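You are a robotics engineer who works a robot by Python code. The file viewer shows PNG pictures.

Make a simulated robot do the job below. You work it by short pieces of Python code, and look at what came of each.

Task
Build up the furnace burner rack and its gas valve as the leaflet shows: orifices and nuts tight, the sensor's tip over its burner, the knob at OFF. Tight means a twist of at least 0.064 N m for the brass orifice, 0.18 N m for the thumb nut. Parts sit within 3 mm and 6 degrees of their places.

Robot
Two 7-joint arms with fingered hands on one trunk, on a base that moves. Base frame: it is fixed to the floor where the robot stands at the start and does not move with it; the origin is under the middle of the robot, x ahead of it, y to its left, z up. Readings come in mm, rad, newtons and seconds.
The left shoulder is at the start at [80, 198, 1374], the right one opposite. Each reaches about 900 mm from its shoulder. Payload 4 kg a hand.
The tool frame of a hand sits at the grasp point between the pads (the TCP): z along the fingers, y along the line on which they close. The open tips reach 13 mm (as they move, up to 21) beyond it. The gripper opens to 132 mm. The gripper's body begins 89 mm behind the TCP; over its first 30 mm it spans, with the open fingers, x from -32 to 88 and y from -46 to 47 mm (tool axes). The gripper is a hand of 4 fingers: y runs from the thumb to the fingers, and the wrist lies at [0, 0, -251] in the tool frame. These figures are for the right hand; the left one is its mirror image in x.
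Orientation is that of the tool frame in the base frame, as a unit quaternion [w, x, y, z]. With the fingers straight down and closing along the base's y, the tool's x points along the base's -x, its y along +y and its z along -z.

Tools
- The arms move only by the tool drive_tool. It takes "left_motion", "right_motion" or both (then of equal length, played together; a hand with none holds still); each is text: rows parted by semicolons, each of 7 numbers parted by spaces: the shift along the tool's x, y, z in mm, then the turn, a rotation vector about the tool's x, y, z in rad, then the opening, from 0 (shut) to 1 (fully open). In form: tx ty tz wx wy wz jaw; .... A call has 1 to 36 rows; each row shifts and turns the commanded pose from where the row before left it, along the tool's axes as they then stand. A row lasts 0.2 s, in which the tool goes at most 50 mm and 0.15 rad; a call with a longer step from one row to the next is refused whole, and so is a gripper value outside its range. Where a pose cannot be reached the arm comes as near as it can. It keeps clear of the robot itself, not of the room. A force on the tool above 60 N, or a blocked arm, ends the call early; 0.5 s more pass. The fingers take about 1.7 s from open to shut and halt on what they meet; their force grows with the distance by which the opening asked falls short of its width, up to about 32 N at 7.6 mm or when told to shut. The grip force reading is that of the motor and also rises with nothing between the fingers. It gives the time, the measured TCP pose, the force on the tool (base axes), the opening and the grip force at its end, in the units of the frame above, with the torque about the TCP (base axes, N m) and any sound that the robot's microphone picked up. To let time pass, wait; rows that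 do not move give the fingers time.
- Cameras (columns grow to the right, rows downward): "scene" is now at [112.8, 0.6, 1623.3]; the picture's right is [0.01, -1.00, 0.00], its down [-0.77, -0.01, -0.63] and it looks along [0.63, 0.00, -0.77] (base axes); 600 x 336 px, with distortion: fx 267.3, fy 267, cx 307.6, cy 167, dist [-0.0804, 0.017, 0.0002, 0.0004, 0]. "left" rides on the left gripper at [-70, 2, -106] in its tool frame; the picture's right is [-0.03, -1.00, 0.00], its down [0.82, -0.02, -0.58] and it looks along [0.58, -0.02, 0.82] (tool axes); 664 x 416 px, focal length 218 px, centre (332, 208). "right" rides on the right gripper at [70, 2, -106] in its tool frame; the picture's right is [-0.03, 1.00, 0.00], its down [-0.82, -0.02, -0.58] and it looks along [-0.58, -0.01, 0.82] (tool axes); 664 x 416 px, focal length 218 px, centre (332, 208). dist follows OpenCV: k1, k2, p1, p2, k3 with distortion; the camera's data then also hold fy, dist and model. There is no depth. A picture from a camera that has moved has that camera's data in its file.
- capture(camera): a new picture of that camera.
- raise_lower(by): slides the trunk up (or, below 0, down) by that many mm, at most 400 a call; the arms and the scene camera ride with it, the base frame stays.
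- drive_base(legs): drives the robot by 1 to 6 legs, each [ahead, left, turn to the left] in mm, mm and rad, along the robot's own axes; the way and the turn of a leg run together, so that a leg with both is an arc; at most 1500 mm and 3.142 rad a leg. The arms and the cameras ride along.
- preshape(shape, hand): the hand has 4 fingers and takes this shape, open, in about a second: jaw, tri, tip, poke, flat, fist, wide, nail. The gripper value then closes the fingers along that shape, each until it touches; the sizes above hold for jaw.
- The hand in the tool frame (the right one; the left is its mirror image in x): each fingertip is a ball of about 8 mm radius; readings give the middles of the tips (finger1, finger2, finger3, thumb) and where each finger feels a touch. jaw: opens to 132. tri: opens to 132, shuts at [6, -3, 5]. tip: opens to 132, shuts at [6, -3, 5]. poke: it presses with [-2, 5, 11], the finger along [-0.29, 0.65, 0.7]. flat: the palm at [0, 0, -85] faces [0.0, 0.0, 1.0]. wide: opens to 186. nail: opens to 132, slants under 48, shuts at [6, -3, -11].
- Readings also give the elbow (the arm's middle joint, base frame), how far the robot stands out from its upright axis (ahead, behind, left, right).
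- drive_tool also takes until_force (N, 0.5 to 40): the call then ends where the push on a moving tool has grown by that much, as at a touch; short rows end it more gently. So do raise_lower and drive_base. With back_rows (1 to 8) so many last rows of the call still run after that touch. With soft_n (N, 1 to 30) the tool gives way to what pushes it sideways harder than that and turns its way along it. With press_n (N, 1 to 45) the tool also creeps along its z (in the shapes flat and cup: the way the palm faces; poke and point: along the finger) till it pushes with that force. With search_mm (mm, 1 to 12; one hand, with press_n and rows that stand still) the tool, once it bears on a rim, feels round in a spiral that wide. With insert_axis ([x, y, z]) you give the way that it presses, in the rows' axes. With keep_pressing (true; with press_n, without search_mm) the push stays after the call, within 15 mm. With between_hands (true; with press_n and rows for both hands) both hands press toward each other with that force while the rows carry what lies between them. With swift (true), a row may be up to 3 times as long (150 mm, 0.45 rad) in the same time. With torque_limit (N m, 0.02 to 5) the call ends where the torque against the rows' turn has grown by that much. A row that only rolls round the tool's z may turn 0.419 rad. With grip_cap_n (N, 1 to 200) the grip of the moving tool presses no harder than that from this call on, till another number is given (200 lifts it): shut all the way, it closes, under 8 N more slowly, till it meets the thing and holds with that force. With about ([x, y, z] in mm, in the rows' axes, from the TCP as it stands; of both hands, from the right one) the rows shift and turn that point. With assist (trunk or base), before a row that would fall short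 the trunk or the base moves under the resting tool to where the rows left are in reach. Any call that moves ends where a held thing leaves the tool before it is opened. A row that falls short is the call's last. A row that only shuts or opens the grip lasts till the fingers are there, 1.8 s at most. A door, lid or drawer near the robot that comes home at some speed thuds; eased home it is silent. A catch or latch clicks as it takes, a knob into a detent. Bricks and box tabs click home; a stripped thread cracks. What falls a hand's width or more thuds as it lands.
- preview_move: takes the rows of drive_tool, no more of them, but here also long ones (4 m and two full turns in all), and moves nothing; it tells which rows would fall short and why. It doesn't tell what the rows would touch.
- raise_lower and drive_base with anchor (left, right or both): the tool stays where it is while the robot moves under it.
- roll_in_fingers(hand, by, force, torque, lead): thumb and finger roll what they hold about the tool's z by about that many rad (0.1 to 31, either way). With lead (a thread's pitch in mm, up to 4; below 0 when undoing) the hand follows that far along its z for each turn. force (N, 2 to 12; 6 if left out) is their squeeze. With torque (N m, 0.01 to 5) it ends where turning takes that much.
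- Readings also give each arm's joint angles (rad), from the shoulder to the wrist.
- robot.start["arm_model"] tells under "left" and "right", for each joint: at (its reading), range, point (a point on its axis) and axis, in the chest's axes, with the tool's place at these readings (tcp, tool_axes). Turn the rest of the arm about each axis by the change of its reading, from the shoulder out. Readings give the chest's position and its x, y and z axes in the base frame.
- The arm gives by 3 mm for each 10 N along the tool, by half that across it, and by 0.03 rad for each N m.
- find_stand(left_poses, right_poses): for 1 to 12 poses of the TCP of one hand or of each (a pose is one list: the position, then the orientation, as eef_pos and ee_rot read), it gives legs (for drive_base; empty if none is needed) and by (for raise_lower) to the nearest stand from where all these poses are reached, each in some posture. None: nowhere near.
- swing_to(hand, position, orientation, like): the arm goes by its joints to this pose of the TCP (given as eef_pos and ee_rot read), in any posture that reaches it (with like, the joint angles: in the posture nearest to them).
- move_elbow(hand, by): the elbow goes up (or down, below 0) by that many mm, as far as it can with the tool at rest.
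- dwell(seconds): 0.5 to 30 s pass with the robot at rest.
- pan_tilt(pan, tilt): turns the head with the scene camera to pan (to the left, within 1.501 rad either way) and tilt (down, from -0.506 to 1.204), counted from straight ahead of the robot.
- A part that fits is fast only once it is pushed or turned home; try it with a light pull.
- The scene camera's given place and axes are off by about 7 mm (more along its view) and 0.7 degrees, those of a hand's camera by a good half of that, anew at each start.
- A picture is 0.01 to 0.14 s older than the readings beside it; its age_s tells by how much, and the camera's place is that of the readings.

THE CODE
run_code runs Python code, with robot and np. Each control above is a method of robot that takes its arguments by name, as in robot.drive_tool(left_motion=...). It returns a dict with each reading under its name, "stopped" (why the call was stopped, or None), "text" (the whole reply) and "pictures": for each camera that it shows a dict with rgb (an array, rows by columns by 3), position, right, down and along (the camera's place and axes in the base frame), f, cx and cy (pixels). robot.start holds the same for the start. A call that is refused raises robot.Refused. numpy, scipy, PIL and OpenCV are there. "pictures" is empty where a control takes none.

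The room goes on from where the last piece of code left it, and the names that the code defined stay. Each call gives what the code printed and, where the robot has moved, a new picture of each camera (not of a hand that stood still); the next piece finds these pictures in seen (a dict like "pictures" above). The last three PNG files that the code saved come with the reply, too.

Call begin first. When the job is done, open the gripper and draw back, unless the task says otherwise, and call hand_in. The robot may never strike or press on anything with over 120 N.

Request:
begin()

```text
The code runs in /workdir/runs/start0.
time_s: 0.0
left_eef_pos: [361.7, 141.3, 999.5]
left_ee_rot: [0.001, -0.001, 1.0, 0.0]
left_force: [0.0, -0.2, -0.8]
left_ft_torque: [0.02, -0.03, 0.01]
left_grip_width: 132.0
left_gripper_force: 0.0
left_shape: jaw
left_fingertips: [[-18.3, 74.3, 4.9], [18.8, 74.0, 5.2], [18.6, -74.3, 5.2], [-17.6, -74.5, 5.1]]
left_joint angles: [-0.199, -0.939, 1.573, 1.354, 2.049, 2.635, -2.464]
left_elbow: [72.6, 199.4, 1162.8]
right_eef_pos: [359.5, -146.2, 1026.6]
right_ee_rot: [0.0, 0.0, 1.0, 0.0]
right_force: [0.2, 0.8, -0.9]
right_ft_torque: [0.02, 0.01, 0.01]
right_grip_width: 132.0
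right_gripper_force: 0.0
right_shape: jaw
right_fingertips: [[17.7, 74.0, 5.0], [-17.9, 73.9, 4.7], [-17.7, -74.9, 5.5], [17.7, -74.2, 4.7]]
right_joint angles: [-0.182, -0.944, 1.623, 1.382, 1.847, 2.861, 0.457]
right_elbow: [75.9, -198.7, 1167.3]
trunk travel left (down, up): [-783.0, 57.0]
robot x, y, heading: [1.3, 2.5, -0.007]
stands out: [457.0, 275.0, 287.0, 284.0]
chest position: [0.6, -0.9, 1373.4]
chest axes: [[1.0, 0.0, -0.0008], [0.0, 1.0, 0.0], [0.0008, 0.0, 1.0]]
head pan, tilt: [0.007, 0.885]
at 0 s; pictures: scene, right, left
```

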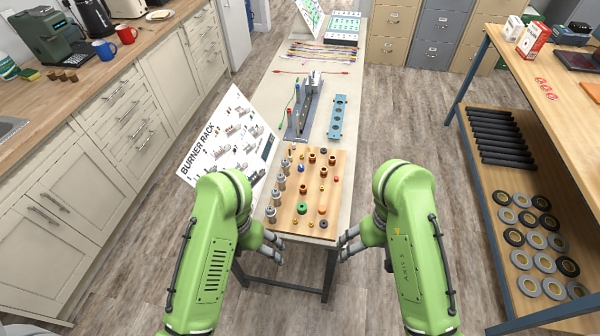

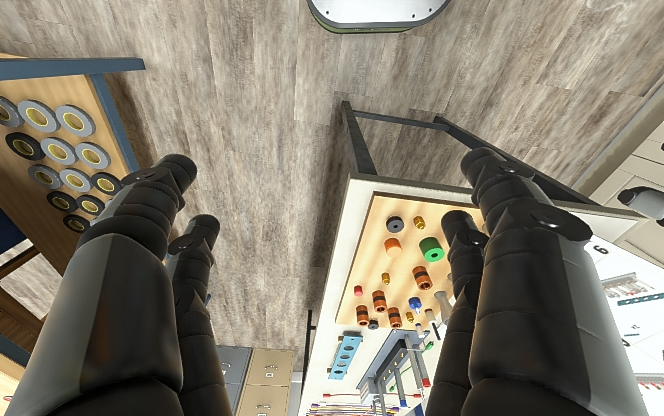

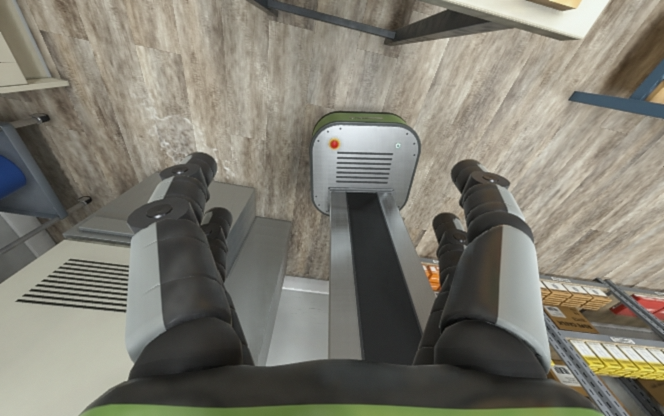

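```python
from PIL import Image
import cv2, pprint
s=robot.start
for k,v in s.items():
    if k not in('pictures','text'): print(k, v)
for c,p in s['pictures'].items():
    print(c,{k:(v if k!='rgb' else v.shape) for k,v in p.items()})
print([m for m in dir(robot) if not m.startswith('_')])
im=Image.fromarray(s['pictures']['scene']['rgb'])
im.crop((160,0,420,280)).resize((1040,1120),Image.LANCZOS).save('a.png')
```

```text
stopped None
time_s 0.0
left_eef_pos [361.7, 141.3, 999.5]
left_ee_rot [0.001, -0.001, 1.0, 0.0]
left_force [0.0, -0.2, -0.8]
left_ft_torque [0.02, -0.03, 0.01]
left_grip_width 132.0
left_gripper_force 0.0
left_shape jaw
left_fingertips [[-18.3, 74.3, 4.9], [18.8, 74.0, 5.2], [18.6, -74.3, 5.2], [-17.6, -74.5, 5.1]]
left_joint angles [-0.199, -0.939, 1.573, 1.354, 2.049, 2.635, -2.464]
left_elbow [72.6, 199.4, 1162.8]
right_eef_pos [359.5, -146.2, 1026.6]
right_ee_rot [0.0, 0.0, 1.0, 0.0]
right_force [0.2, 0.8, -0.9]
right_ft_torque [0.02, 0.01, 0.01]
right_grip_width 132.0
right_gripper_force 0.0
right_shape jaw
right_fingertips [[17.7, 74.0, 5.0], [-17.9, 73.9, 4.7], [-17.7, -74.9, 5.5], [17.7, -74.2, 4.7]]
right_joint angles [-0.182, -0.944, 1.623, 1.382, 1.847, 2.861, 0.457]
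right_elbow [75.9, -198.7, 1167.3]
trunk travel left (down, up) [-783.0, 57.0]
robot x, y, heading [1.3, 2.5, -0.007]
stands out [457.0, 275.0, 287.0, 284.0]
chest position [0.6, -0.9, 1373.4]
chest axes [[1.0, 0.0, -0.0008], [0.0, 1.0, 0.0], [0.0008, 0.0, 1.0]]
head pan, tilt [0.007, 0.885]
arm_model {'left': {'at': [-0.19879, -0.93811, 1.57289, 1.35472, 2.04884, 2.63527, -2.46475], 'range': [[-1.8675, 1.8675], [-1.15192, 2.16421], [-0.45379, 1.65806], [0.03491, 2.56563], [-2.86234, 2.86234], [-2.86234, 2.86234], [-3.00197, 3.00197]], 'point': [[78.8, 197.6, 100.3], [78.9, 197.5, 0.2], [-53.8, 224.3, -99.2], [72.3, 198.9, -213.0], [174.1, 178.4, -206.1], [359.9, 140.9, -121.6], [360.0, 140.9, -191.6]], 'axis': [[-0.0008, 0.0, 1.0], [-0.1975, -0.9803, -0.0002], [-0.1975, -0.9803, -0.0002], [-0.1975, -0.9803, -0.0002], [-0.8953, 0.1805, -0.4074], [-0.6761, 0.5426, 0.4985], [-0.0018, 0.0009, 1.0]], 'slides': [False, False, False, False, False, False, False], 'tcp': [360.3, 140.7, -372.9], 'tool_axes': [[-1.0, -0.0004, -0.0018], [-0.0004, 1.0, -0.0009], [0.0018, -0.0009, -1.0]]}, 'right': {'at': [-0.18117, -0.94492, 1.62351, 1.38178, 1.84691, 2.86007, 0.45728], 'range': [[-1.8675, 1.8675], [-1.15192, 2.16421], [-0.45379, 1.65806], [0.03491, 2.56563], [-2.86234, 2.86234], [-2.86234, 2.86234], [-3.00197, 3.00197]], 'point': [[78.8, -197.5, 100.3], [78.9, -197.5, 0.2], [-54.9, -222.0, -98.3], [76.4, -198.0, -206.3], [177.8, -179.4, -192.1], [357.9, -146.4, -94.4], [357.9, -146.4, -164.4]], 'axis': [[0.0008, 0.0, -1.0], [0.1801, -0.9836, 0.0002], [0.1801, -0.9836, 0.0002], [0.1801, -0.9836, 0.0002], [0.8677, 0.159, 0.4709], [0.7774, 0.3823, -0.4995], [0.0009, 0.0, -1.0]], 'slides': [False, False, False, False, False, False, False], 'tcp': [358.1, -146.4, -345.7], 'tool_axes': [[-1.0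, 0.0, -0.0009], [0.0, 1.0, 0.0], [0.0009, 0.0, -1.0]]}}
scene {'position': array([1.1280e+02, 6.0000e-01, 1.6233e+03]), 'right': array([ 0.0078, -1.    ,  0.    ]), 'down': array([-0.7746, -0.006 , -0.6324]), 'along': array([ 0.6324,  0.0049, -0.7746]), 'f': 267.3, 'cx': 307.6, 'cy': 167.0, 'fy': 267.0, 'dist': array([-0.0804,  0.017 ,  0.0002,  0.0004,  0.    ]), 'model': 'radial', 'age_s': 0.037, 'rgb': (336, 600, 3)}
right {'position': array([ 289.1, -145.5, 1134.4]), 'right': array([ 2.560e-02,  9.997e-01, -6.000e-04]), 'down': array([ 0.8165, -0.0206,  0.577 ]), 'along': array([ 0.5768, -0.0152, -0.8168]), 'f': 217.5, 'cx': 332.0, 'cy': 208.0, 'age_s': 0.048, 'rgb': (416, 664, 3)}
left {'position': array([ 432.6,  143.1, 1106.5]), 'right': array([ 0.0248, -0.9997,  0.0021]), 'down': array([-0.8158, -0.0191,  0.578 ]), 'along': array([-0.5778, -0.0161, -0.8161]), 'f': 217.5, 'cx': 332.0, 'cy': 208.0, 'age_s': 0.033, 'rgb': (416, 664, 3)}
['Refused', 'start']
at 0 s; pictures: a.png
```

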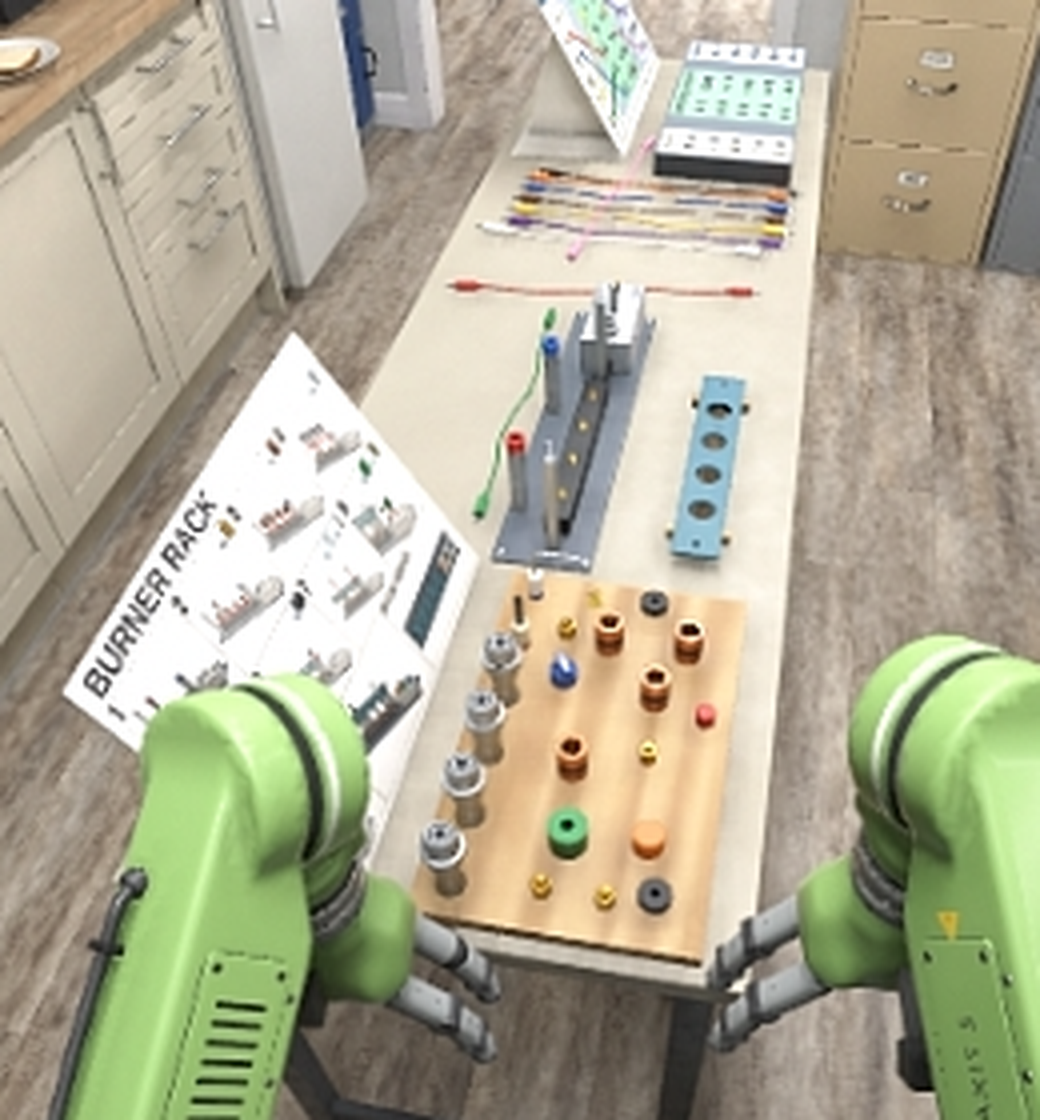

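```python
from scipy.spatial.transform import Rotation as Rot
import time, pickle
np.set_printoptions(precision=3,suppress=True,linewidth=160)
def ray(p,u,v):
    if 'dist' in p:
        K=np.array([[p['f'],0,p['cx']],[0,p.get('fy',p['f']),p['cy']],[0,0,1]])
        x,y=cv2.undistortPoints(np.array([[[u,v]]],float),K,np.array(p['dist']))[0,0]
    else:
        x=(u-p['cx'])/p['f'];y=(v-p['cy'])/p['f']
    d=np.array(p['along'])+x*np.array(p['right'])+y*np.array(p['down'])
    return np.array(p['position'],float),d/np.linalg.norm(d)
def onz(p,u,v,z):
    o,d=ray(p,u,v);return o+d*(z-o[2])/d[2]
def proj(p,X):
    X=np.array(X,float)-p['position']
    c=np.array([X@p['right'],X@p['down'],X@p['along']])
    x,y=c[0]/c[2],c[1]/c[2]
    if 'dist' in p:
        k1,k2,p1,p2,k3=p['dist'];r2=x*x+y*y;f=1+k1*r2+k2*r2*r2+k3*r2**3
        x,y=x*f+2*p1*x*y+p2*(r2+2*x*x),y*f+p1*(r2+2*y*y)+2*p2*x*y
    return np.array([p['cx']+p['f']*x,p['cy']+p.get('fy',p['f'])*y])
def tri(obs):
    A=np.zeros((3,3));b=np.zeros(3);R=[]
    for p,u,v in obs:
        o,d=ray(p,u,v);M=np.eye(3)-np.outer(d,d);A+=M;b+=M@o;R.append((M,o))
    X=np.linalg.solve(A,b)
    return X,[round(float(np.linalg.norm(M@(X-o))),1) for M,o in R]
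P=s['pictures']
print(tri([(P['scene'],334.5,240.5),(P['right'],372,195)]))
print(tri([(P['scene'],302,207),(P['right'],433,254)]))
print(tri([(P['scene'],338,243),(P['right'],350,178)]))
for uv in [(338,243),(367,18),(297,14),(250,100),(310,141),(284,140),(324,80),(176,173),(233,83),(279,137)]:
    print(uv,onz(P['scene'],*uv,850))
for uv in [(445,124),(519,336),(325,302),(380,65),(470,75),(215,105),(0,336)]:
    print('floor',uv,onz(P['scene'],*uv,0))
ims=[]
for pan in (-1.2,-0.6,1.0):
    r=robot.pan_tilt(pan=pan,tilt=0.85)
    c=robot.capture(camera='scene')
    ims.append(c['pictures']['scene'])
print(c.keys())
look0=ims
Image.fromarray(np.vstack([i['rgb'] for i in ims])).save('a.png')
```

```text
(array([464.532, -84.03 , 841.534]), [7.6, 7.6])
(array([558.964,  18.352, 881.462]), [6.3, 6.3])
(array([ 517.636, -109.496,  689.108]), [3.0, 3.0])
(338, 243) [445.444 -89.476 850.   ]
(367, 18) [2141.33  -413.319  850.   ]
(297, 14) [2203.413   95.329  850.   ]
(250, 100) [1153.433  282.403  850.   ]
(310, 141) [880.67   -3.193 850.   ]
(284, 140) [885.685 102.84  850.   ]
(324, 80) [1323.974  -74.434  850.   ]
(176, 173) [711.365 497.527 850.   ]
(233, 83) [1297.629  392.262  850.   ]
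(279, 137) [903.017 124.613 850.   ]
floor (445, 124) [ 1963.226 -1258.189     0.   ]
floor (519, 336) [  263.33  -1143.763     0.   ]
floor (325, 302) [456.665 -94.544   0.   ]
floor (380, 65) [2985.657 -823.156    0.   ]
floor (470, 75) [ 2821.162 -1846.528     0.   ]
floor (215, 105) [2220.135  929.037    0.   ]
floor (0, 336) [ 221.27  1699.014    0.   ]
dict_keys(['stopped', 'text', 'taken', 'pictures'])
at 5 s; pictures: scene, a.png
```

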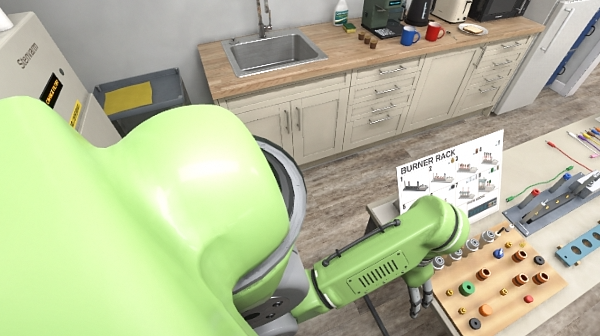

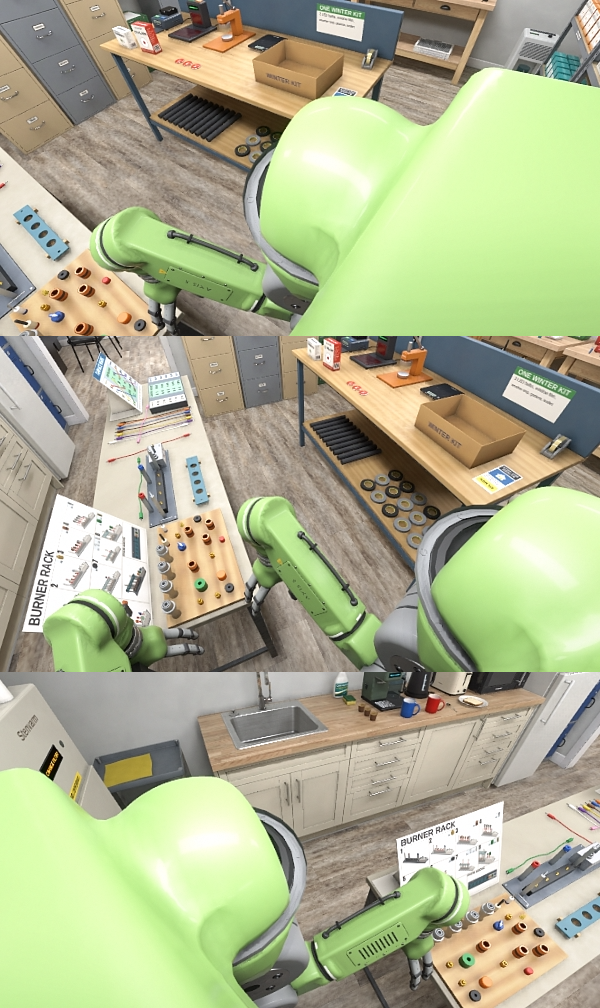

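```python
p=look0[1]
print('leg',onz(p,301,111,0), onz(look0[0],158,141,0))
for z in (850,900,950):
    print(z,[onz(p,*uv,z) for uv in [(292,12),(400,90),(505,165)]], [onz(look0[0],*uv,z) for uv in [(100,45),(290,98),(391,63)]])
print(onz(P['right'],140,65,0),onz(P['right'],346,103,0),onz(P['right'],440,120,0))
print(onz(P['left'],570,97,0),onz(P['left'],388,42,0),onz(P['left'],270,10,0))
print([onz(P['left'],*uv,250) for uv in [(315,125),(365,113),(418,135),(420,200),(314,205)]])
```

```text
leg [ 1923.7   -1218.409     0.   ] [ 1956.926 -1210.586     0.   ]
850 [array([ 2148.5  , -1294.216,   850.   ]), array([  831.447, -1140.141,   850.   ]), array([  217.587, -1098.335,   850.   ])] [array([ 2110.755, -1260.738,   850.   ]), array([  555.138, -1111.932,   850.   ]), array([  137.65 , -1675.903,   850.   ])]
900 [array([ 2016.539, -1213.884,   900.   ]), array([  784.336, -1069.735,   900.   ]), array([  210.024, -1030.622,   900.   ])] [array([ 1978.743, -1184.55 ,   900.   ]), array([  523.333, -1045.33 ,   900.   ]), array([  132.738, -1572.972,   900.   ])]
950 [array([ 1884.578, -1133.552,   950.   ]), array([ 737.226, -999.329,  950.   ]), array([ 202.461, -962.91 ,  950.   ])] [array([ 1846.731, -1108.363,   950.   ]), array([ 491.528, -978.728,  950.   ]), array([  127.826, -1470.041,   950.   ])]
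[ 305.586 -984.37     0.   ] [479.938 -84.302   0.   ] [568.942 383.11    0.   ]
[ 298.553 -954.913    0.   ] [477.697 -84.871   0.   ] [562.615 378.971   0.   ]
[array([210.864, 200.368, 250.   ]), array([258.043,  15.266, 250.   ]), array([ 182.943, -200.575,  250.   ]), array([-118.01 , -286.807,  250.   ]), array([-158.25 ,  212.615,  250.   ])]
at 5 s; pictures: none, as the robot has not moved
```

```python
print([onz(P['left'],*uv,0) for uv in [(422,258),(540,272),(650,280),(290,222),(330,278)]])
```

```text
[array([-791.823, -560.927,    0.   ]), array([ -931.828, -1536.812,     0.   ]), array([-1011.9  , -2498.249,     0.   ]), array([-469.155,  392.593,    0.   ]), array([-1043.534,   120.175,     0.   ])]
at 5 s; pictures: none, as the robot has not moved
```

```python
robot.pan_tilt(pan=0,tilt=0.885)
r=robot.drive_base(legs=[[-30,-440,0],[0,0,1.394]])
print(r['text'])
robot.pan_tilt(pan=-0.9,tilt=0.95)
```

```text
time_s: 13.1
left_eef_pos: [-107.4, -67.6, 998.6]
left_ee_rot: [0.001, -0.647, 0.763, 0.0]
left_force: [-0.1, 0.0, 0.2]
left_ft_torque: [-0.01, -0.03, 0.02]
left_grip_width: 132.0
left_gripper_force: 0.0
left_shape: jaw
left_fingertips: [[-18.3, 74.3, 4.9], [18.8, 74.0, 5.2], [18.6, -74.3, 5.2], [-17.6, -74.5, 5.1]]
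left_joint angles: [-0.199, -0.939, 1.573, 1.354, 2.049, 2.635, -2.464]
left_elbow: [-213.0, -340.4, 1159.6]
right_eef_pos: [176.0, -116.4, 1027.0]
right_ee_rot: [0.0, -0.647, 0.763, -0.001]
right_force: [0.4, 0.2, 0.0]
right_ft_torque: [-0.01, 0.0, 0.03]
right_grip_width: 132.0
right_gripper_force: 0.1
right_shape: jaw
right_fingertips: [[17.7, 74.0, 5.0], [-17.9, 73.9, 4.7], [-17.7, -74.9, 5.5], [17.7, -74.2, 4.7]]
right_joint angles: [-0.182, -0.946, 1.627, 1.379, 1.845, 2.861, 0.456]
right_elbow: [180.0, -405.0, 1166.4]
trunk travel left (down, up): [-783.0, 57.0]
robot x, y, heading: [-30.0, -446.5, 1.405]
stands out: [457.0, 275.0, 287.0, 284.0]
chest position: [-27.0, -446.6, 1372.9]
chest axes: [[0.163, 0.9866, -0.0008], [-0.9866, 0.163, -0.0003], [-0.0001, 0.0009, 1.0]]
head pan, tilt: [-0.002, 0.885]
at 15 s; pictures: scene, right, left
```

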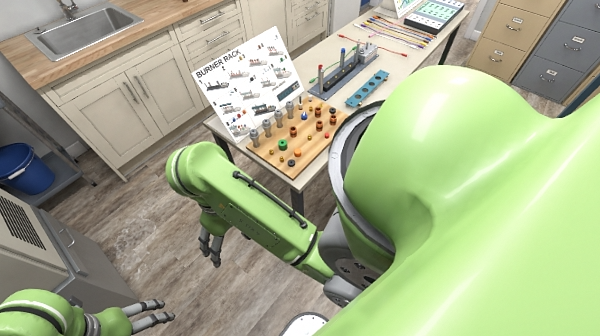

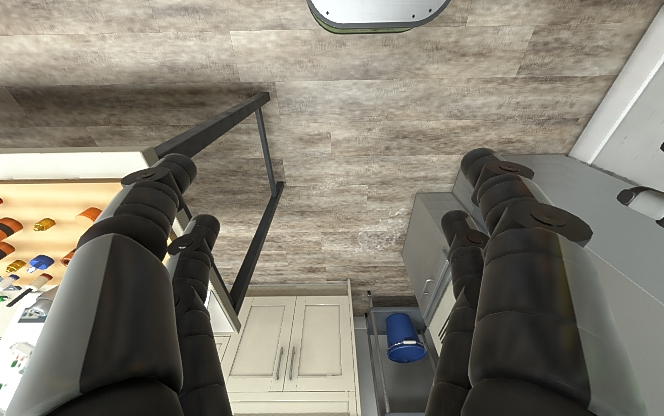

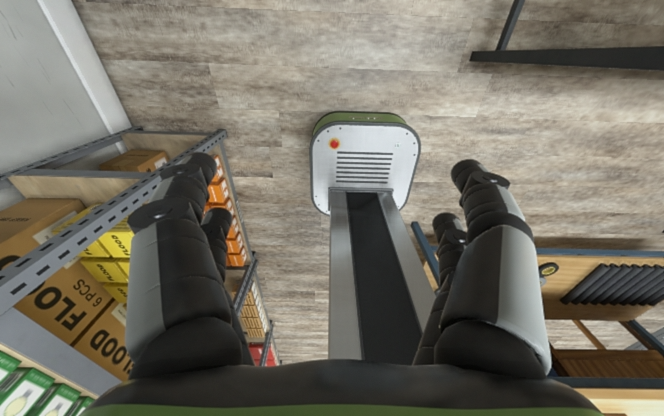

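```python
S1=seen['scene']
print(tri([(P['scene'],302,207),(S1,283,143)]))
print(tri([(P['scene'],334.5,240.5),(S1,293,179)]))
print(tri([(P['scene'],176,173),(S1,191,73)]))
print(tri([(P['scene'],233,83),(S1,276,26)]))
print(tri([(P['scene'],289,110),(S1,321,66)]))
print(onz(seen['left'],472,57,0),onz(seen['left'],414,224,0))
robot.pan_tilt(pan=0,tilt=0.9)
r=robot.drive_base(legs=[[0,-350,-0.018]])
print(r['stopped'],r['robot x, y, heading'])
```

```text
(array([576.838,  22.439, 847.109]), [3.0, 3.0])
(array([470.668, -83.138, 818.735]), [3.1, 3.1])
(array([ 538.713,  353.398, 1074.562]), [0.9, 0.9])
(array([ 967.104,  282.863, 1066.269]), [0.5, 0.5])
(array([1011.327,   85.84 ,  906.582]), [2.3, 2.3])
[480.977 -90.898   0.   ] [ 309.741 -979.107    0.   ]
None [315.2, -505.9, 1.391]
at 19 s; pictures: scene, right, left
```

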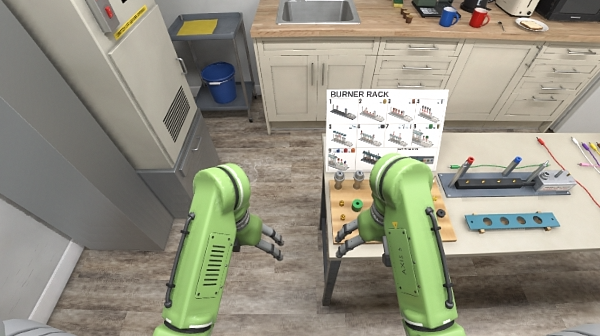

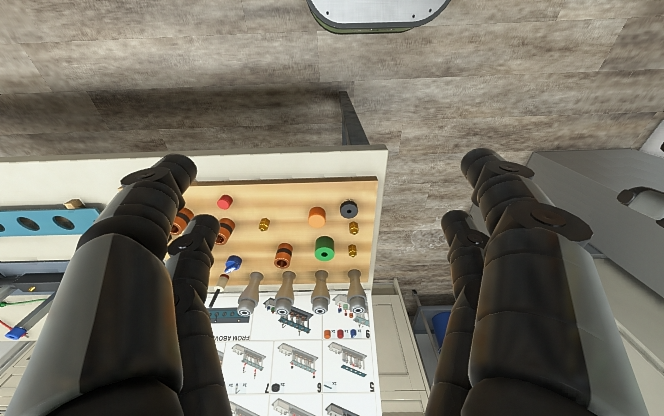

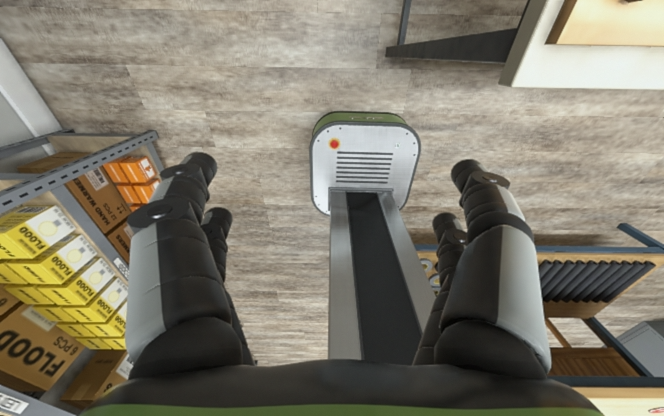

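```python
r=robot.drive_base(legs=[[0,-350,0]])
print(r['text'])
```

```text
time_s: 22.0
left_eef_pos: [590.4, -189.9, 999.8]
left_ee_rot: [0.002, -0.64, 0.769, -0.001]
left_force: [-0.3, -0.6, 0.3]
left_ft_torque: [0.0, 0.01, -0.03]
left_grip_width: 132.0
left_gripper_force: 0.1
left_shape: jaw
left_fingertips: [[-18.3, 74.3, 4.9], [18.8, 74.0, 5.2], [18.6, -74.3, 5.2], [-17.6, -74.5, 5.1]]
left_joint angles: [-0.199, -0.939, 1.574, 1.353, 2.047, 2.635, -2.464]
left_elbow: [483.7, -463.2, 1160.4]
right_eef_pos: [871.3, -245.0, 1028.0]
right_ee_rot: [0.0, -0.64, 0.768, -0.001]
right_force: [-0.1, 0.6, 0.2]
right_ft_torque: [-0.04, -0.07, 0.01]
right_grip_width: 132.0
right_gripper_force: 0.0
right_shape: jaw
right_fingertips: [[17.7, 74.0, 5.0], [-17.9, 73.9, 4.7], [-17.7, -74.9, 5.5], [17.7, -74.2, 4.7]]
right_joint angles: [-0.182, -0.946, 1.627, 1.381, 1.847, 2.861, 0.456]
right_elbow: [873.6, -530.7, 1168.5]
trunk travel left (down, up): [-783.0, 57.0]
robot x, y, heading: [666.4, -572.0, 1.386]
stands out: [457.0, 275.0, 291.0, 281.0]
chest position: [662.5, -569.8, 1374.0]
chest axes: [[0.1822, 0.9833, -0.0008], [-0.9832, 0.1822, -0.0026], [-0.0024, 0.0013, 1.0]]
head pan, tilt: [0.0, 0.901]
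at 22 s; pictures: scene, right, left
```

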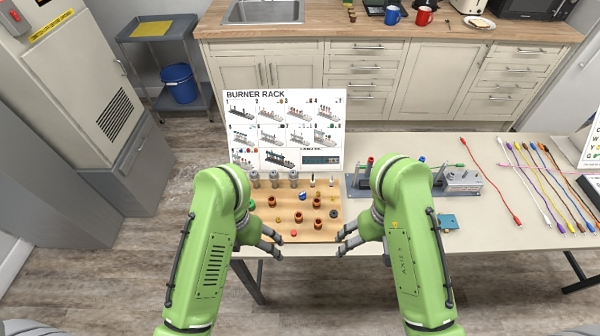

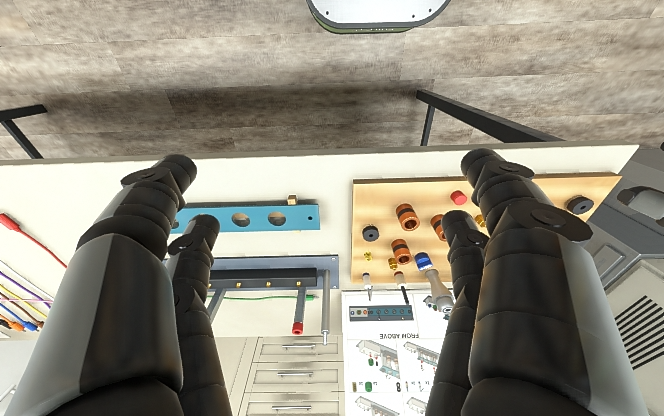

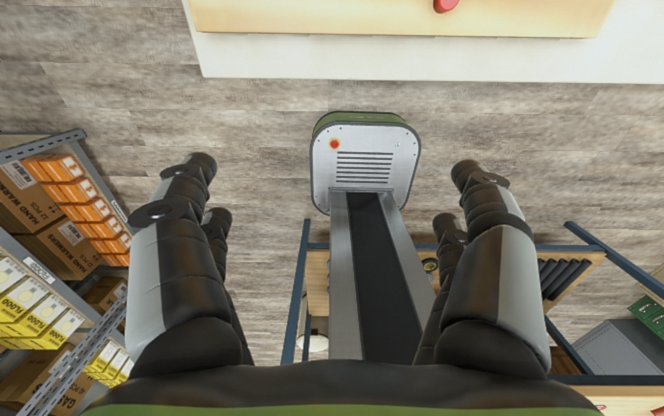

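```python
TH=1.386; O=np.array([666.4,-572.0,0])
RW=Rot.from_euler('z',TH).as_matrix()   # W->base
def toW(p): return RW.T@(np.array(p,float)-O)
def toB(p): return RW@np.array(p,float)+O
def picW(p):
    q=dict(p); q['position']=toW(p['position'])
    for k in('right','down','along'): q[k]=RW.T@np.array(p[k])
    return q
def q2R(q): return Rot.from_quat([q[1],q[2],q[3],q[0]]).as_matrix()
def R2q(R):
    q=Rot.from_matrix(R).as_quat(); return [float(q[3]),float(q[0]),float(q[1]),float(q[2])]
ST={'last':r}
def upd(r):
    if 'right_eef_pos' in r: ST['last']=r
    return r
def pose(h,r=None):
    r=r or ST['last']
    return toW(r[h+'_eef_pos']), RW.T@q2R(r[h+'_ee_rot'])
def force(h,r=None):
    r=r or ST['last']; return RW.T@np.array(r[h+'_force'])
def torque(h,r=None):
    r=r or ST['last']; return RW.T@np.array(r[h+'_ft_torque'])
RD=np.array([[-1,0,0],[0,1,0],[0,0,-1.]])
def rz(a): return Rot.from_euler('z',a,degrees=True).as_matrix()
def ry(a): return Rot.from_euler('y',a,degrees=True).as_matrix()
def rx(a): return Rot.from_euler('x',a,degrees=True).as_matrix()
JAW={'left':1.0,'right':1.0}
def mkrows(p0,R0,p1,R1,jaw,step=40,astep=0.13,nmin=1):
    d=np.array(p1,float)-p0; w=Rot.from_matrix(R0.T@R1).as_rotvec()
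    n=int(max(nmin,np.ceil(np.linalg.norm(d)/step),np.ceil(np.linalg.norm(w)/astep)))
    rows=[];R=R0.copy()
    for i in range(n):
        t=R.T@d/n; rows.append([*t,*(w/n),jaw]); R=R@Rot.from_rotvec(w/n).as_matrix()
    return rows
def txt(rows): return '; '.join(' '.join('%.4f'%x for x in r) for r in rows)
def stat(h,r=None):
    r=r or ST['last']; p,R=pose(h,r)
    print(h,'t',r['time_s'],'p',p.round(1),'z',R[:,2].round(3),'y',R[:,1].round(3),'F',force(h,r).round(1),'T',torque(h,r).round(2),'w',r[h+'_grip_width'],'g',r[h+'_gripper_force'],'stop',r['stopped'])
def go(h,p1=None,R1=None,jaw=None,step=40,astep=0.13,hold=0,quiet=False,**kw):
    p0,R0=pose(h)
    if p1 is None:p1=p0
    if R1 is None:R1=R0
    if jaw is not None: JAW[h]=jaw
    rows=mkrows(p0,R0,p1,R1,JAW[h],step,astep)+[[0,0,0,0,0,0,JAW[h]]]*hold
    while rows:
        r=upd(robot.drive_tool(**{h+'_motion':txt(rows[:36])},**kw)); rows=rows[36:]
        if r['stopped']: break
    if not quiet: stat(h)
    return r
def prev(h,p1,R1):
    p0,R0=pose(h)
    r=robot.preview_move(**{h+'_motion':txt(mkrows(p0,R0,p1,R1,JAW[h],60,0.2))}); print(r['text']); return r
def cap(c): return picW(robot.capture(camera=c)['pictures'][c])
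def crop(p,box,sc,name=None,rot=0):
    im=Image.fromarray(p['rgb']).crop(box); im=im.resize((int(im.width*sc),int(im.height*sc)),Image.BICUBIC)
    if rot: im=im.rotate(rot,expand=True)
    if name: im.save(name)
    return im
S2=picW(seen['scene']); S0=picW(P['scene']); 
print(tri([(S0,176,173),(S2,222,90),(picW(S1),191,73)]),tri([(S0,233,83),(S2,346,91),(picW(S1),276,26)]))
print(tri([(S0,279,137),(S2,343,172)]))
print(tri([(S0,346.5,150),(S2,343,243)]))
print(pose('right'),pose('left'))
prev('right',[600,60,1020],ry(-35)@RD)
```

```text
(array([ 881.752,  298.261, 1077.843]), [1.5, 1.3, 1.5]) (array([ 887.849, -129.012, 1071.156]), [2.9, 3.4, 2.2])
(array([ 735.063, -133.543,  814.513]), [5.9, 5.9])
(array([ 444.9  , -108.93 ,  822.046]), [3.0, 3.0])
(array([ 359.082, -141.326, 1028.   ]), array([[-1.   , -0.003, -0.001],
       [-0.003,  1.   , -0.002],
       [ 0.001, -0.002, -1.   ]])) (array([361.63 , 144.915, 999.8  ]), array([[-1.   , -0.002,  0.002],
       [-0.002,  1.   , -0.004],
       [-0.002, -0.004, -1.   ]]))
every row is in reach
right fingertips at the last pose, as now bent (base frame): [[647.0, 31.0, 1006.0], [652.0, 60.0, 1027.0], [798.0, 32.0, 1026.0], [792.0, 3.0, 1006.0]]
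at 22 s; pictures: scene
```

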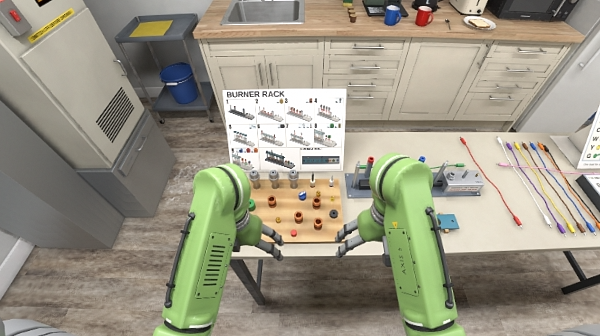

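```python
go('left',[330,330,1050])
go('right',[520,-60,1040],ry(-35)@RD)
go('right',[690,80,1020],ry(-50)@RD)
L1=cap('right'); print(L1['position'])
crop(L1,(0,0,664,416),2,'a.png',180)
```

```text
left t 23.7 p [ 345.2  226.3 1022.5] z [-0.001 -0.002 -1.   ] y [-0.003  1.    -0.002] F [ 0.6  0.1 -0.5] T [-0.01  0.01  0.  ] w 132.0 g 0.1 stop None
right t 25.4 p [ 521.3  -59.2 1038.9] z [ 0.568 -0.006 -0.823] y [ 0.002  1.    -0.005] F [-0.6  0.3 -0.9] T [-0.04 -0.02  0.04] w 132.0 g 0.2 stop None
right t 27.6 p [ 689.9   80.8 1022.5] z [ 0.769  0.003 -0.64 ] y [0.002 1.    0.006] F [ 0.  -0.8  0.7] T [-0.02 -0.02  0.01] w 132.0 g 0.0 stop None
[ 563.263   83.418 1037.4  ]
at 28 s; pictures: scene, right, left, a.png
```

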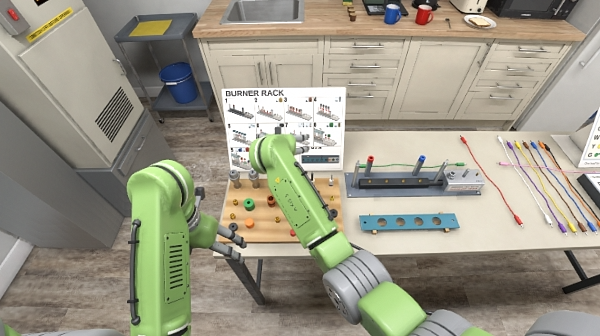

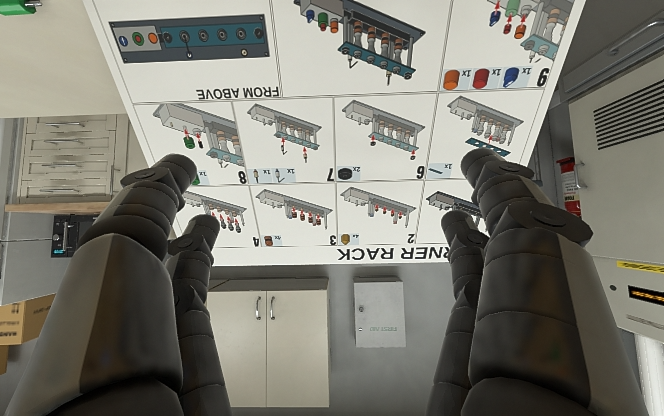

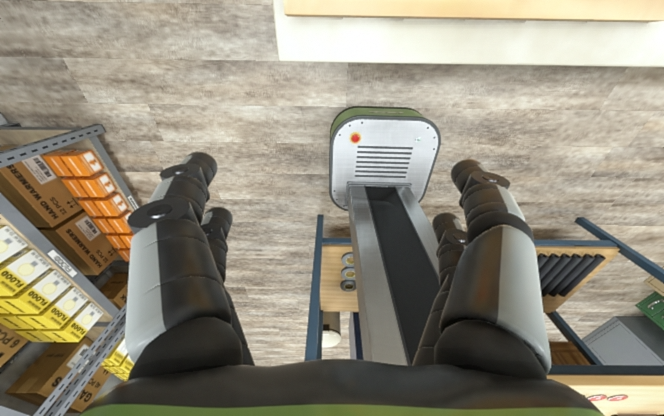

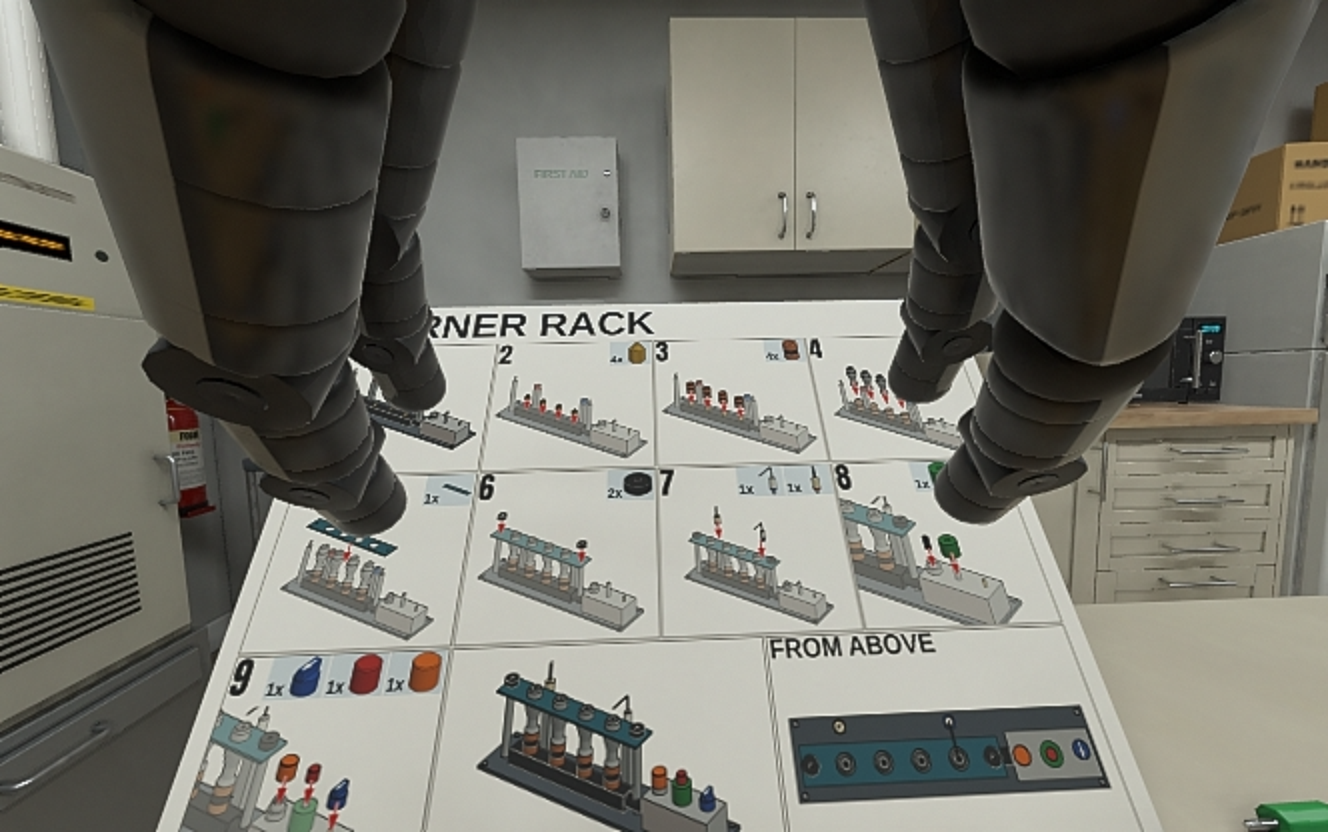

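```python
LB=np.array([735,-133,814.]); LS=np.array([0.506,0,0.862]); LN=np.array([-0.862,0,0.506]); LY=np.array([0,1.,0])
def rect(p,o,ax,ay,w,h,sc):
    # o: top-left 3D point, ax: right dir, ay: down dir
    xs,ys=np.meshgrid(np.arange(int(w*sc))/sc,np.arange(int(h*sc))/sc)
    X=o+xs[...,None]*ax+ys[...,None]*ay-p['position']
    c0,c1,c2=X@p['right'],X@p['down'],X@p['along']
    x,y=c0/c2,c1/c2
    if 'dist' in p:
        k1,k2,p1,p2,k3=p['dist'];r2=x*x+y*y;f=1+k1*r2+k2*r2*r2
        x,y=x*f,y*f
    return cv2.remap(p['rgb'],(p['cx']+p['f']*x).astype('f'),(p['cy']+p.get('fy',p['f'])*y).astype('f'),cv2.INTER_CUBIC)
def lrect(p,yc,sc_,w=130,h=105,sc=6):
    return rect(p,LB+LS*(sc_+h/2)+LY*(yc+w/2),-LY,-LS,w,h,sc)
RL=ry(-59)@RD
LP={}
def lookcell(yc,s_,d=40):
    go('right',LB+LY*yc+LS*(s_+42)+LN*d,RL,quiet=True); stat('right')
    LP[(yc,s_)]=cap('right'); return lrect(LP[(yc,s_)],yc,s_)
go('right',LB+LY*214+LS*250+LN*70,RL)
p=cap('right')
Image.fromarray(lrect(p,214,200,430,200,3)).save('a.png')
print(tri([(p,*proj(p,LB+LY*214+LS*250)),(L1,*proj(L1,LB+LY*214+LS*250))]))
Ltest=p
```

```text
right t 28.8 p [ 798.1   81.2 1065.1] z [ 0.859 -0.001 -0.513] y [-0.001  1.    -0.005] F [-0.4 -0.3  0.2] T [ 0.01  0.01 -0.01] w 132.0 g 0.0 stop None
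(array([ 861.712,   80.999, 1029.464]), [0.0, 0.0])
at 29 s; pictures: scene, right, a.png
```

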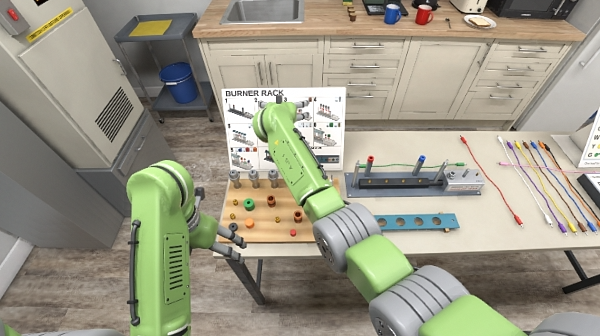

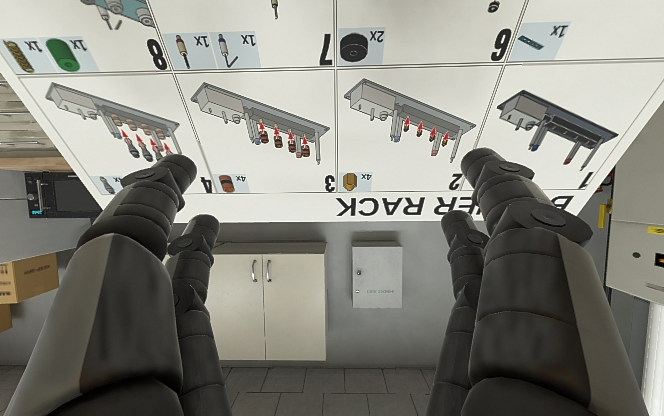

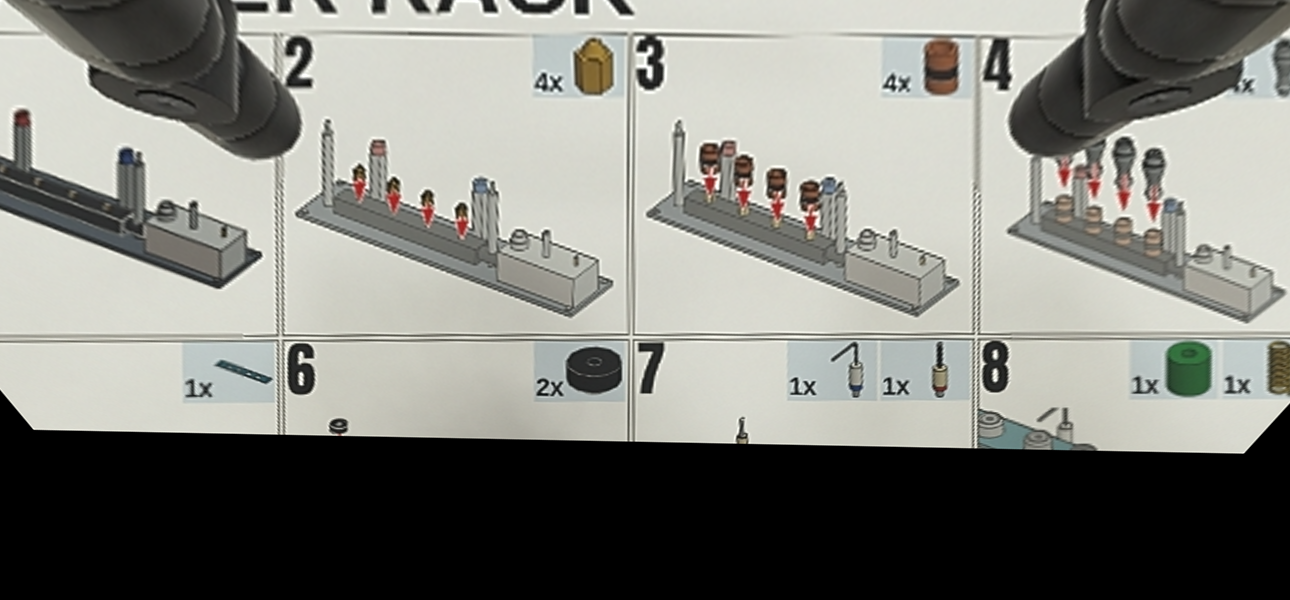

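```python
pts=[]
for a,b in [((336.5,66),(657,466)),((173,71),(834,462)),((505,62),(481,471)),((337,191),(653,339)),((337,216),(653,312))]:
    X,e=tri([(Ltest,*a),(L1,664-b[0]/2,416-b[1]/2)]); print(X,e,(X-LB)@LN,(X-LB)@LS,(X-LB)@LY)
```

```text
[799.115  85.153 991.582] [1.1, 1.1] 34.58891472812493 185.51775977802205 218.1526091318243
[810.381 -16.669 987.402] [2.1, 2.1] 22.762493305012903 187.61521187618484 116.33145670020431
[798.718 179.872 991.717] [0.1, 0.1] 34.999673409852775 185.43368514858565 312.87169752979645
[ 812.022   85.061 1061.827] [0.7, 0.7] 59.00776457565375 252.59969454821572 218.06105585883662
[ 838.047   84.891 1081.085] [0.9, 0.9] 46.318388180851194 282.3691498739998 217.89057895161824
at 29 s; pictures: none, as the robot has not moved
```

```python
go('right',LB+LY*214+LS*250+LN*80,RL); pa=cap('right')
go('right',LB+LY*110+LS*250+LN*80,RL); pb=cap('right')
def match(pa,pb,maxrow=416):
    sift=cv2.SIFT_create(contrastThreshold=0.02)
    ka,da=sift.detectAndCompute(cv2.cvtColor(pa['rgb'],cv2.COLOR_RGB2GRAY),None)
    kb,db=sift.detectAndCompute(cv2.cvtColor(pb['rgb'],cv2.COLOR_RGB2GRAY),None)
    out=[]
    for m,n in cv2.BFMatcher().knnMatch(da,db,k=2):
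        if m.distance<0.7*n.distance:
            a,b=ka[m.queryIdx].pt,kb[m.trainIdx].pt
            if np.hypot(a[0]-b[0],a[1]-b[1])<4 or a[1]>maxrow: continue
            X,e=tri([(pa,*a),(pb,*b)]); out.append([*X,max(e),*a,*b])
    return np.array(out)
M=match(pa,pb,220); M=M[M[:,3]<2]
D=np.c_[(M[:,:3]-LB)@LN,(M[:,:3]-LB)@LS,(M[:,:3]-LB)@LY]
print(D[np.argsort(D[:,1])][::3].round(1))
```

```text
right t 29.5 p [ 794.5   80.1 1071. ] z [ 0.859  0.004 -0.513] y [-0.002  1.     0.005] F [ 1.  -0.4  0. ] T [-0.01 -0.   -0.04] w 132.0 g 0.0 stop None
right t 31.3 p [ 792.3  -24.5 1069.9] z [ 0.857 -0.006 -0.515] y [ 0.004  1.    -0.006] F [-1.   0.9  0.4] T [0.03 0.01 0.02] w 132.0 g 0.1 stop None
[[364.4 147.9 177.3]
 [369.  161.9 203.5]
 [ 20.8 167.4 140.5]
 [-35.1 167.7  17. ]
 [ 23.5 171.2 152.6]
 [ 22.5 171.5  41.7]
 [ 24.5 175.2 238.1]
 [ 23.2 178.1 128.3]
 [ 23.2 184.5 115.5]
 [ 22.9 191.7  39.3]
 [102.8 195.7 129.6]
 [422.8 203.4  33.9]
 [ 23.2 216.9 107.2]
 [ 24.  223.5 175.4]
 [ 23.3 226.3  75.2]
 [ 23.9 227.  180.9]
 [ 23.5 233.5 199.7]
 [ 24.3 238.  194.8]
 [ 23.6 262.9 128.5]
 [ 24.2 269.2 214.4]
 [ 24.5 288.5 316.6]
 [ 24.5 291.7 228.7]]
at 31 s; pictures: scene, right
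```

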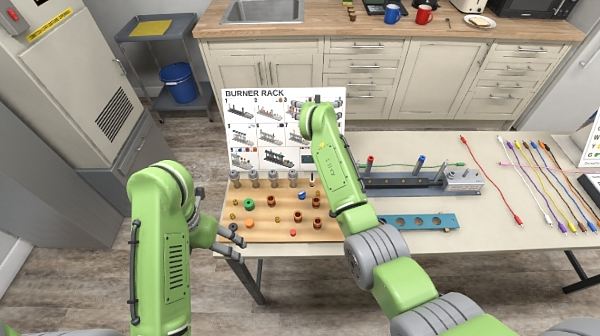

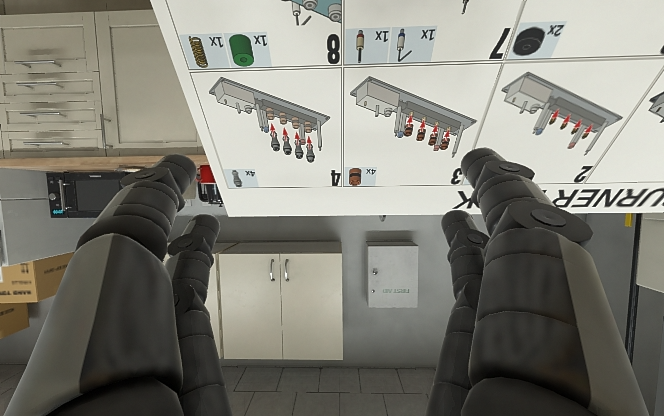

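```python
LB=LB+23.5*LN
ims=[lookcell(yc,229,35) for yc in (65,166,267,368)]
Image.fromarray(np.hstack([ims[3],ims[2]])).save('a.png')
Image.fromarray(np.hstack([ims[1],ims[0]])).save('b.png')
```

```text
right t 32.3 p [ 820.9  -67.3 1077.6] z [ 0.858  0.007 -0.514] y [-0.006  1.     0.004] F [-0.6 -0.1 -0.7] T [-0.02  0.02 -0.04] w 132.0 g 0.1 stop None
right t 33.4 p [ 824.5   35.2 1077.6] z [ 0.857 -0.005 -0.516] y [0.008 1.    0.003] F [-0.5 -0.4 -0.4] T [ 0.03  0.03 -0.01] w 132.0 g 0.0 stop None
right t 35.1 p [ 819.8  135.3 1075.2] z [ 0.854 -0.002 -0.519] y [-0.002  1.    -0.008] F [ 0.1  0.8 -0.5] T [-0.02 -0.02 -0.01] w 132.0 g 0.0 stop None
right t 36.0 p [ 820.9  150.3 1076.3] z [ 0.855 -0.002 -0.518] y [-0.001  1.    -0.006] F [ 0.6  0.  -0.5] T [ 0.03 -0.01 -0.01] w 132.0 g 0.1 stop None
at 36 s; pictures: scene, right, a.png, b.png
```

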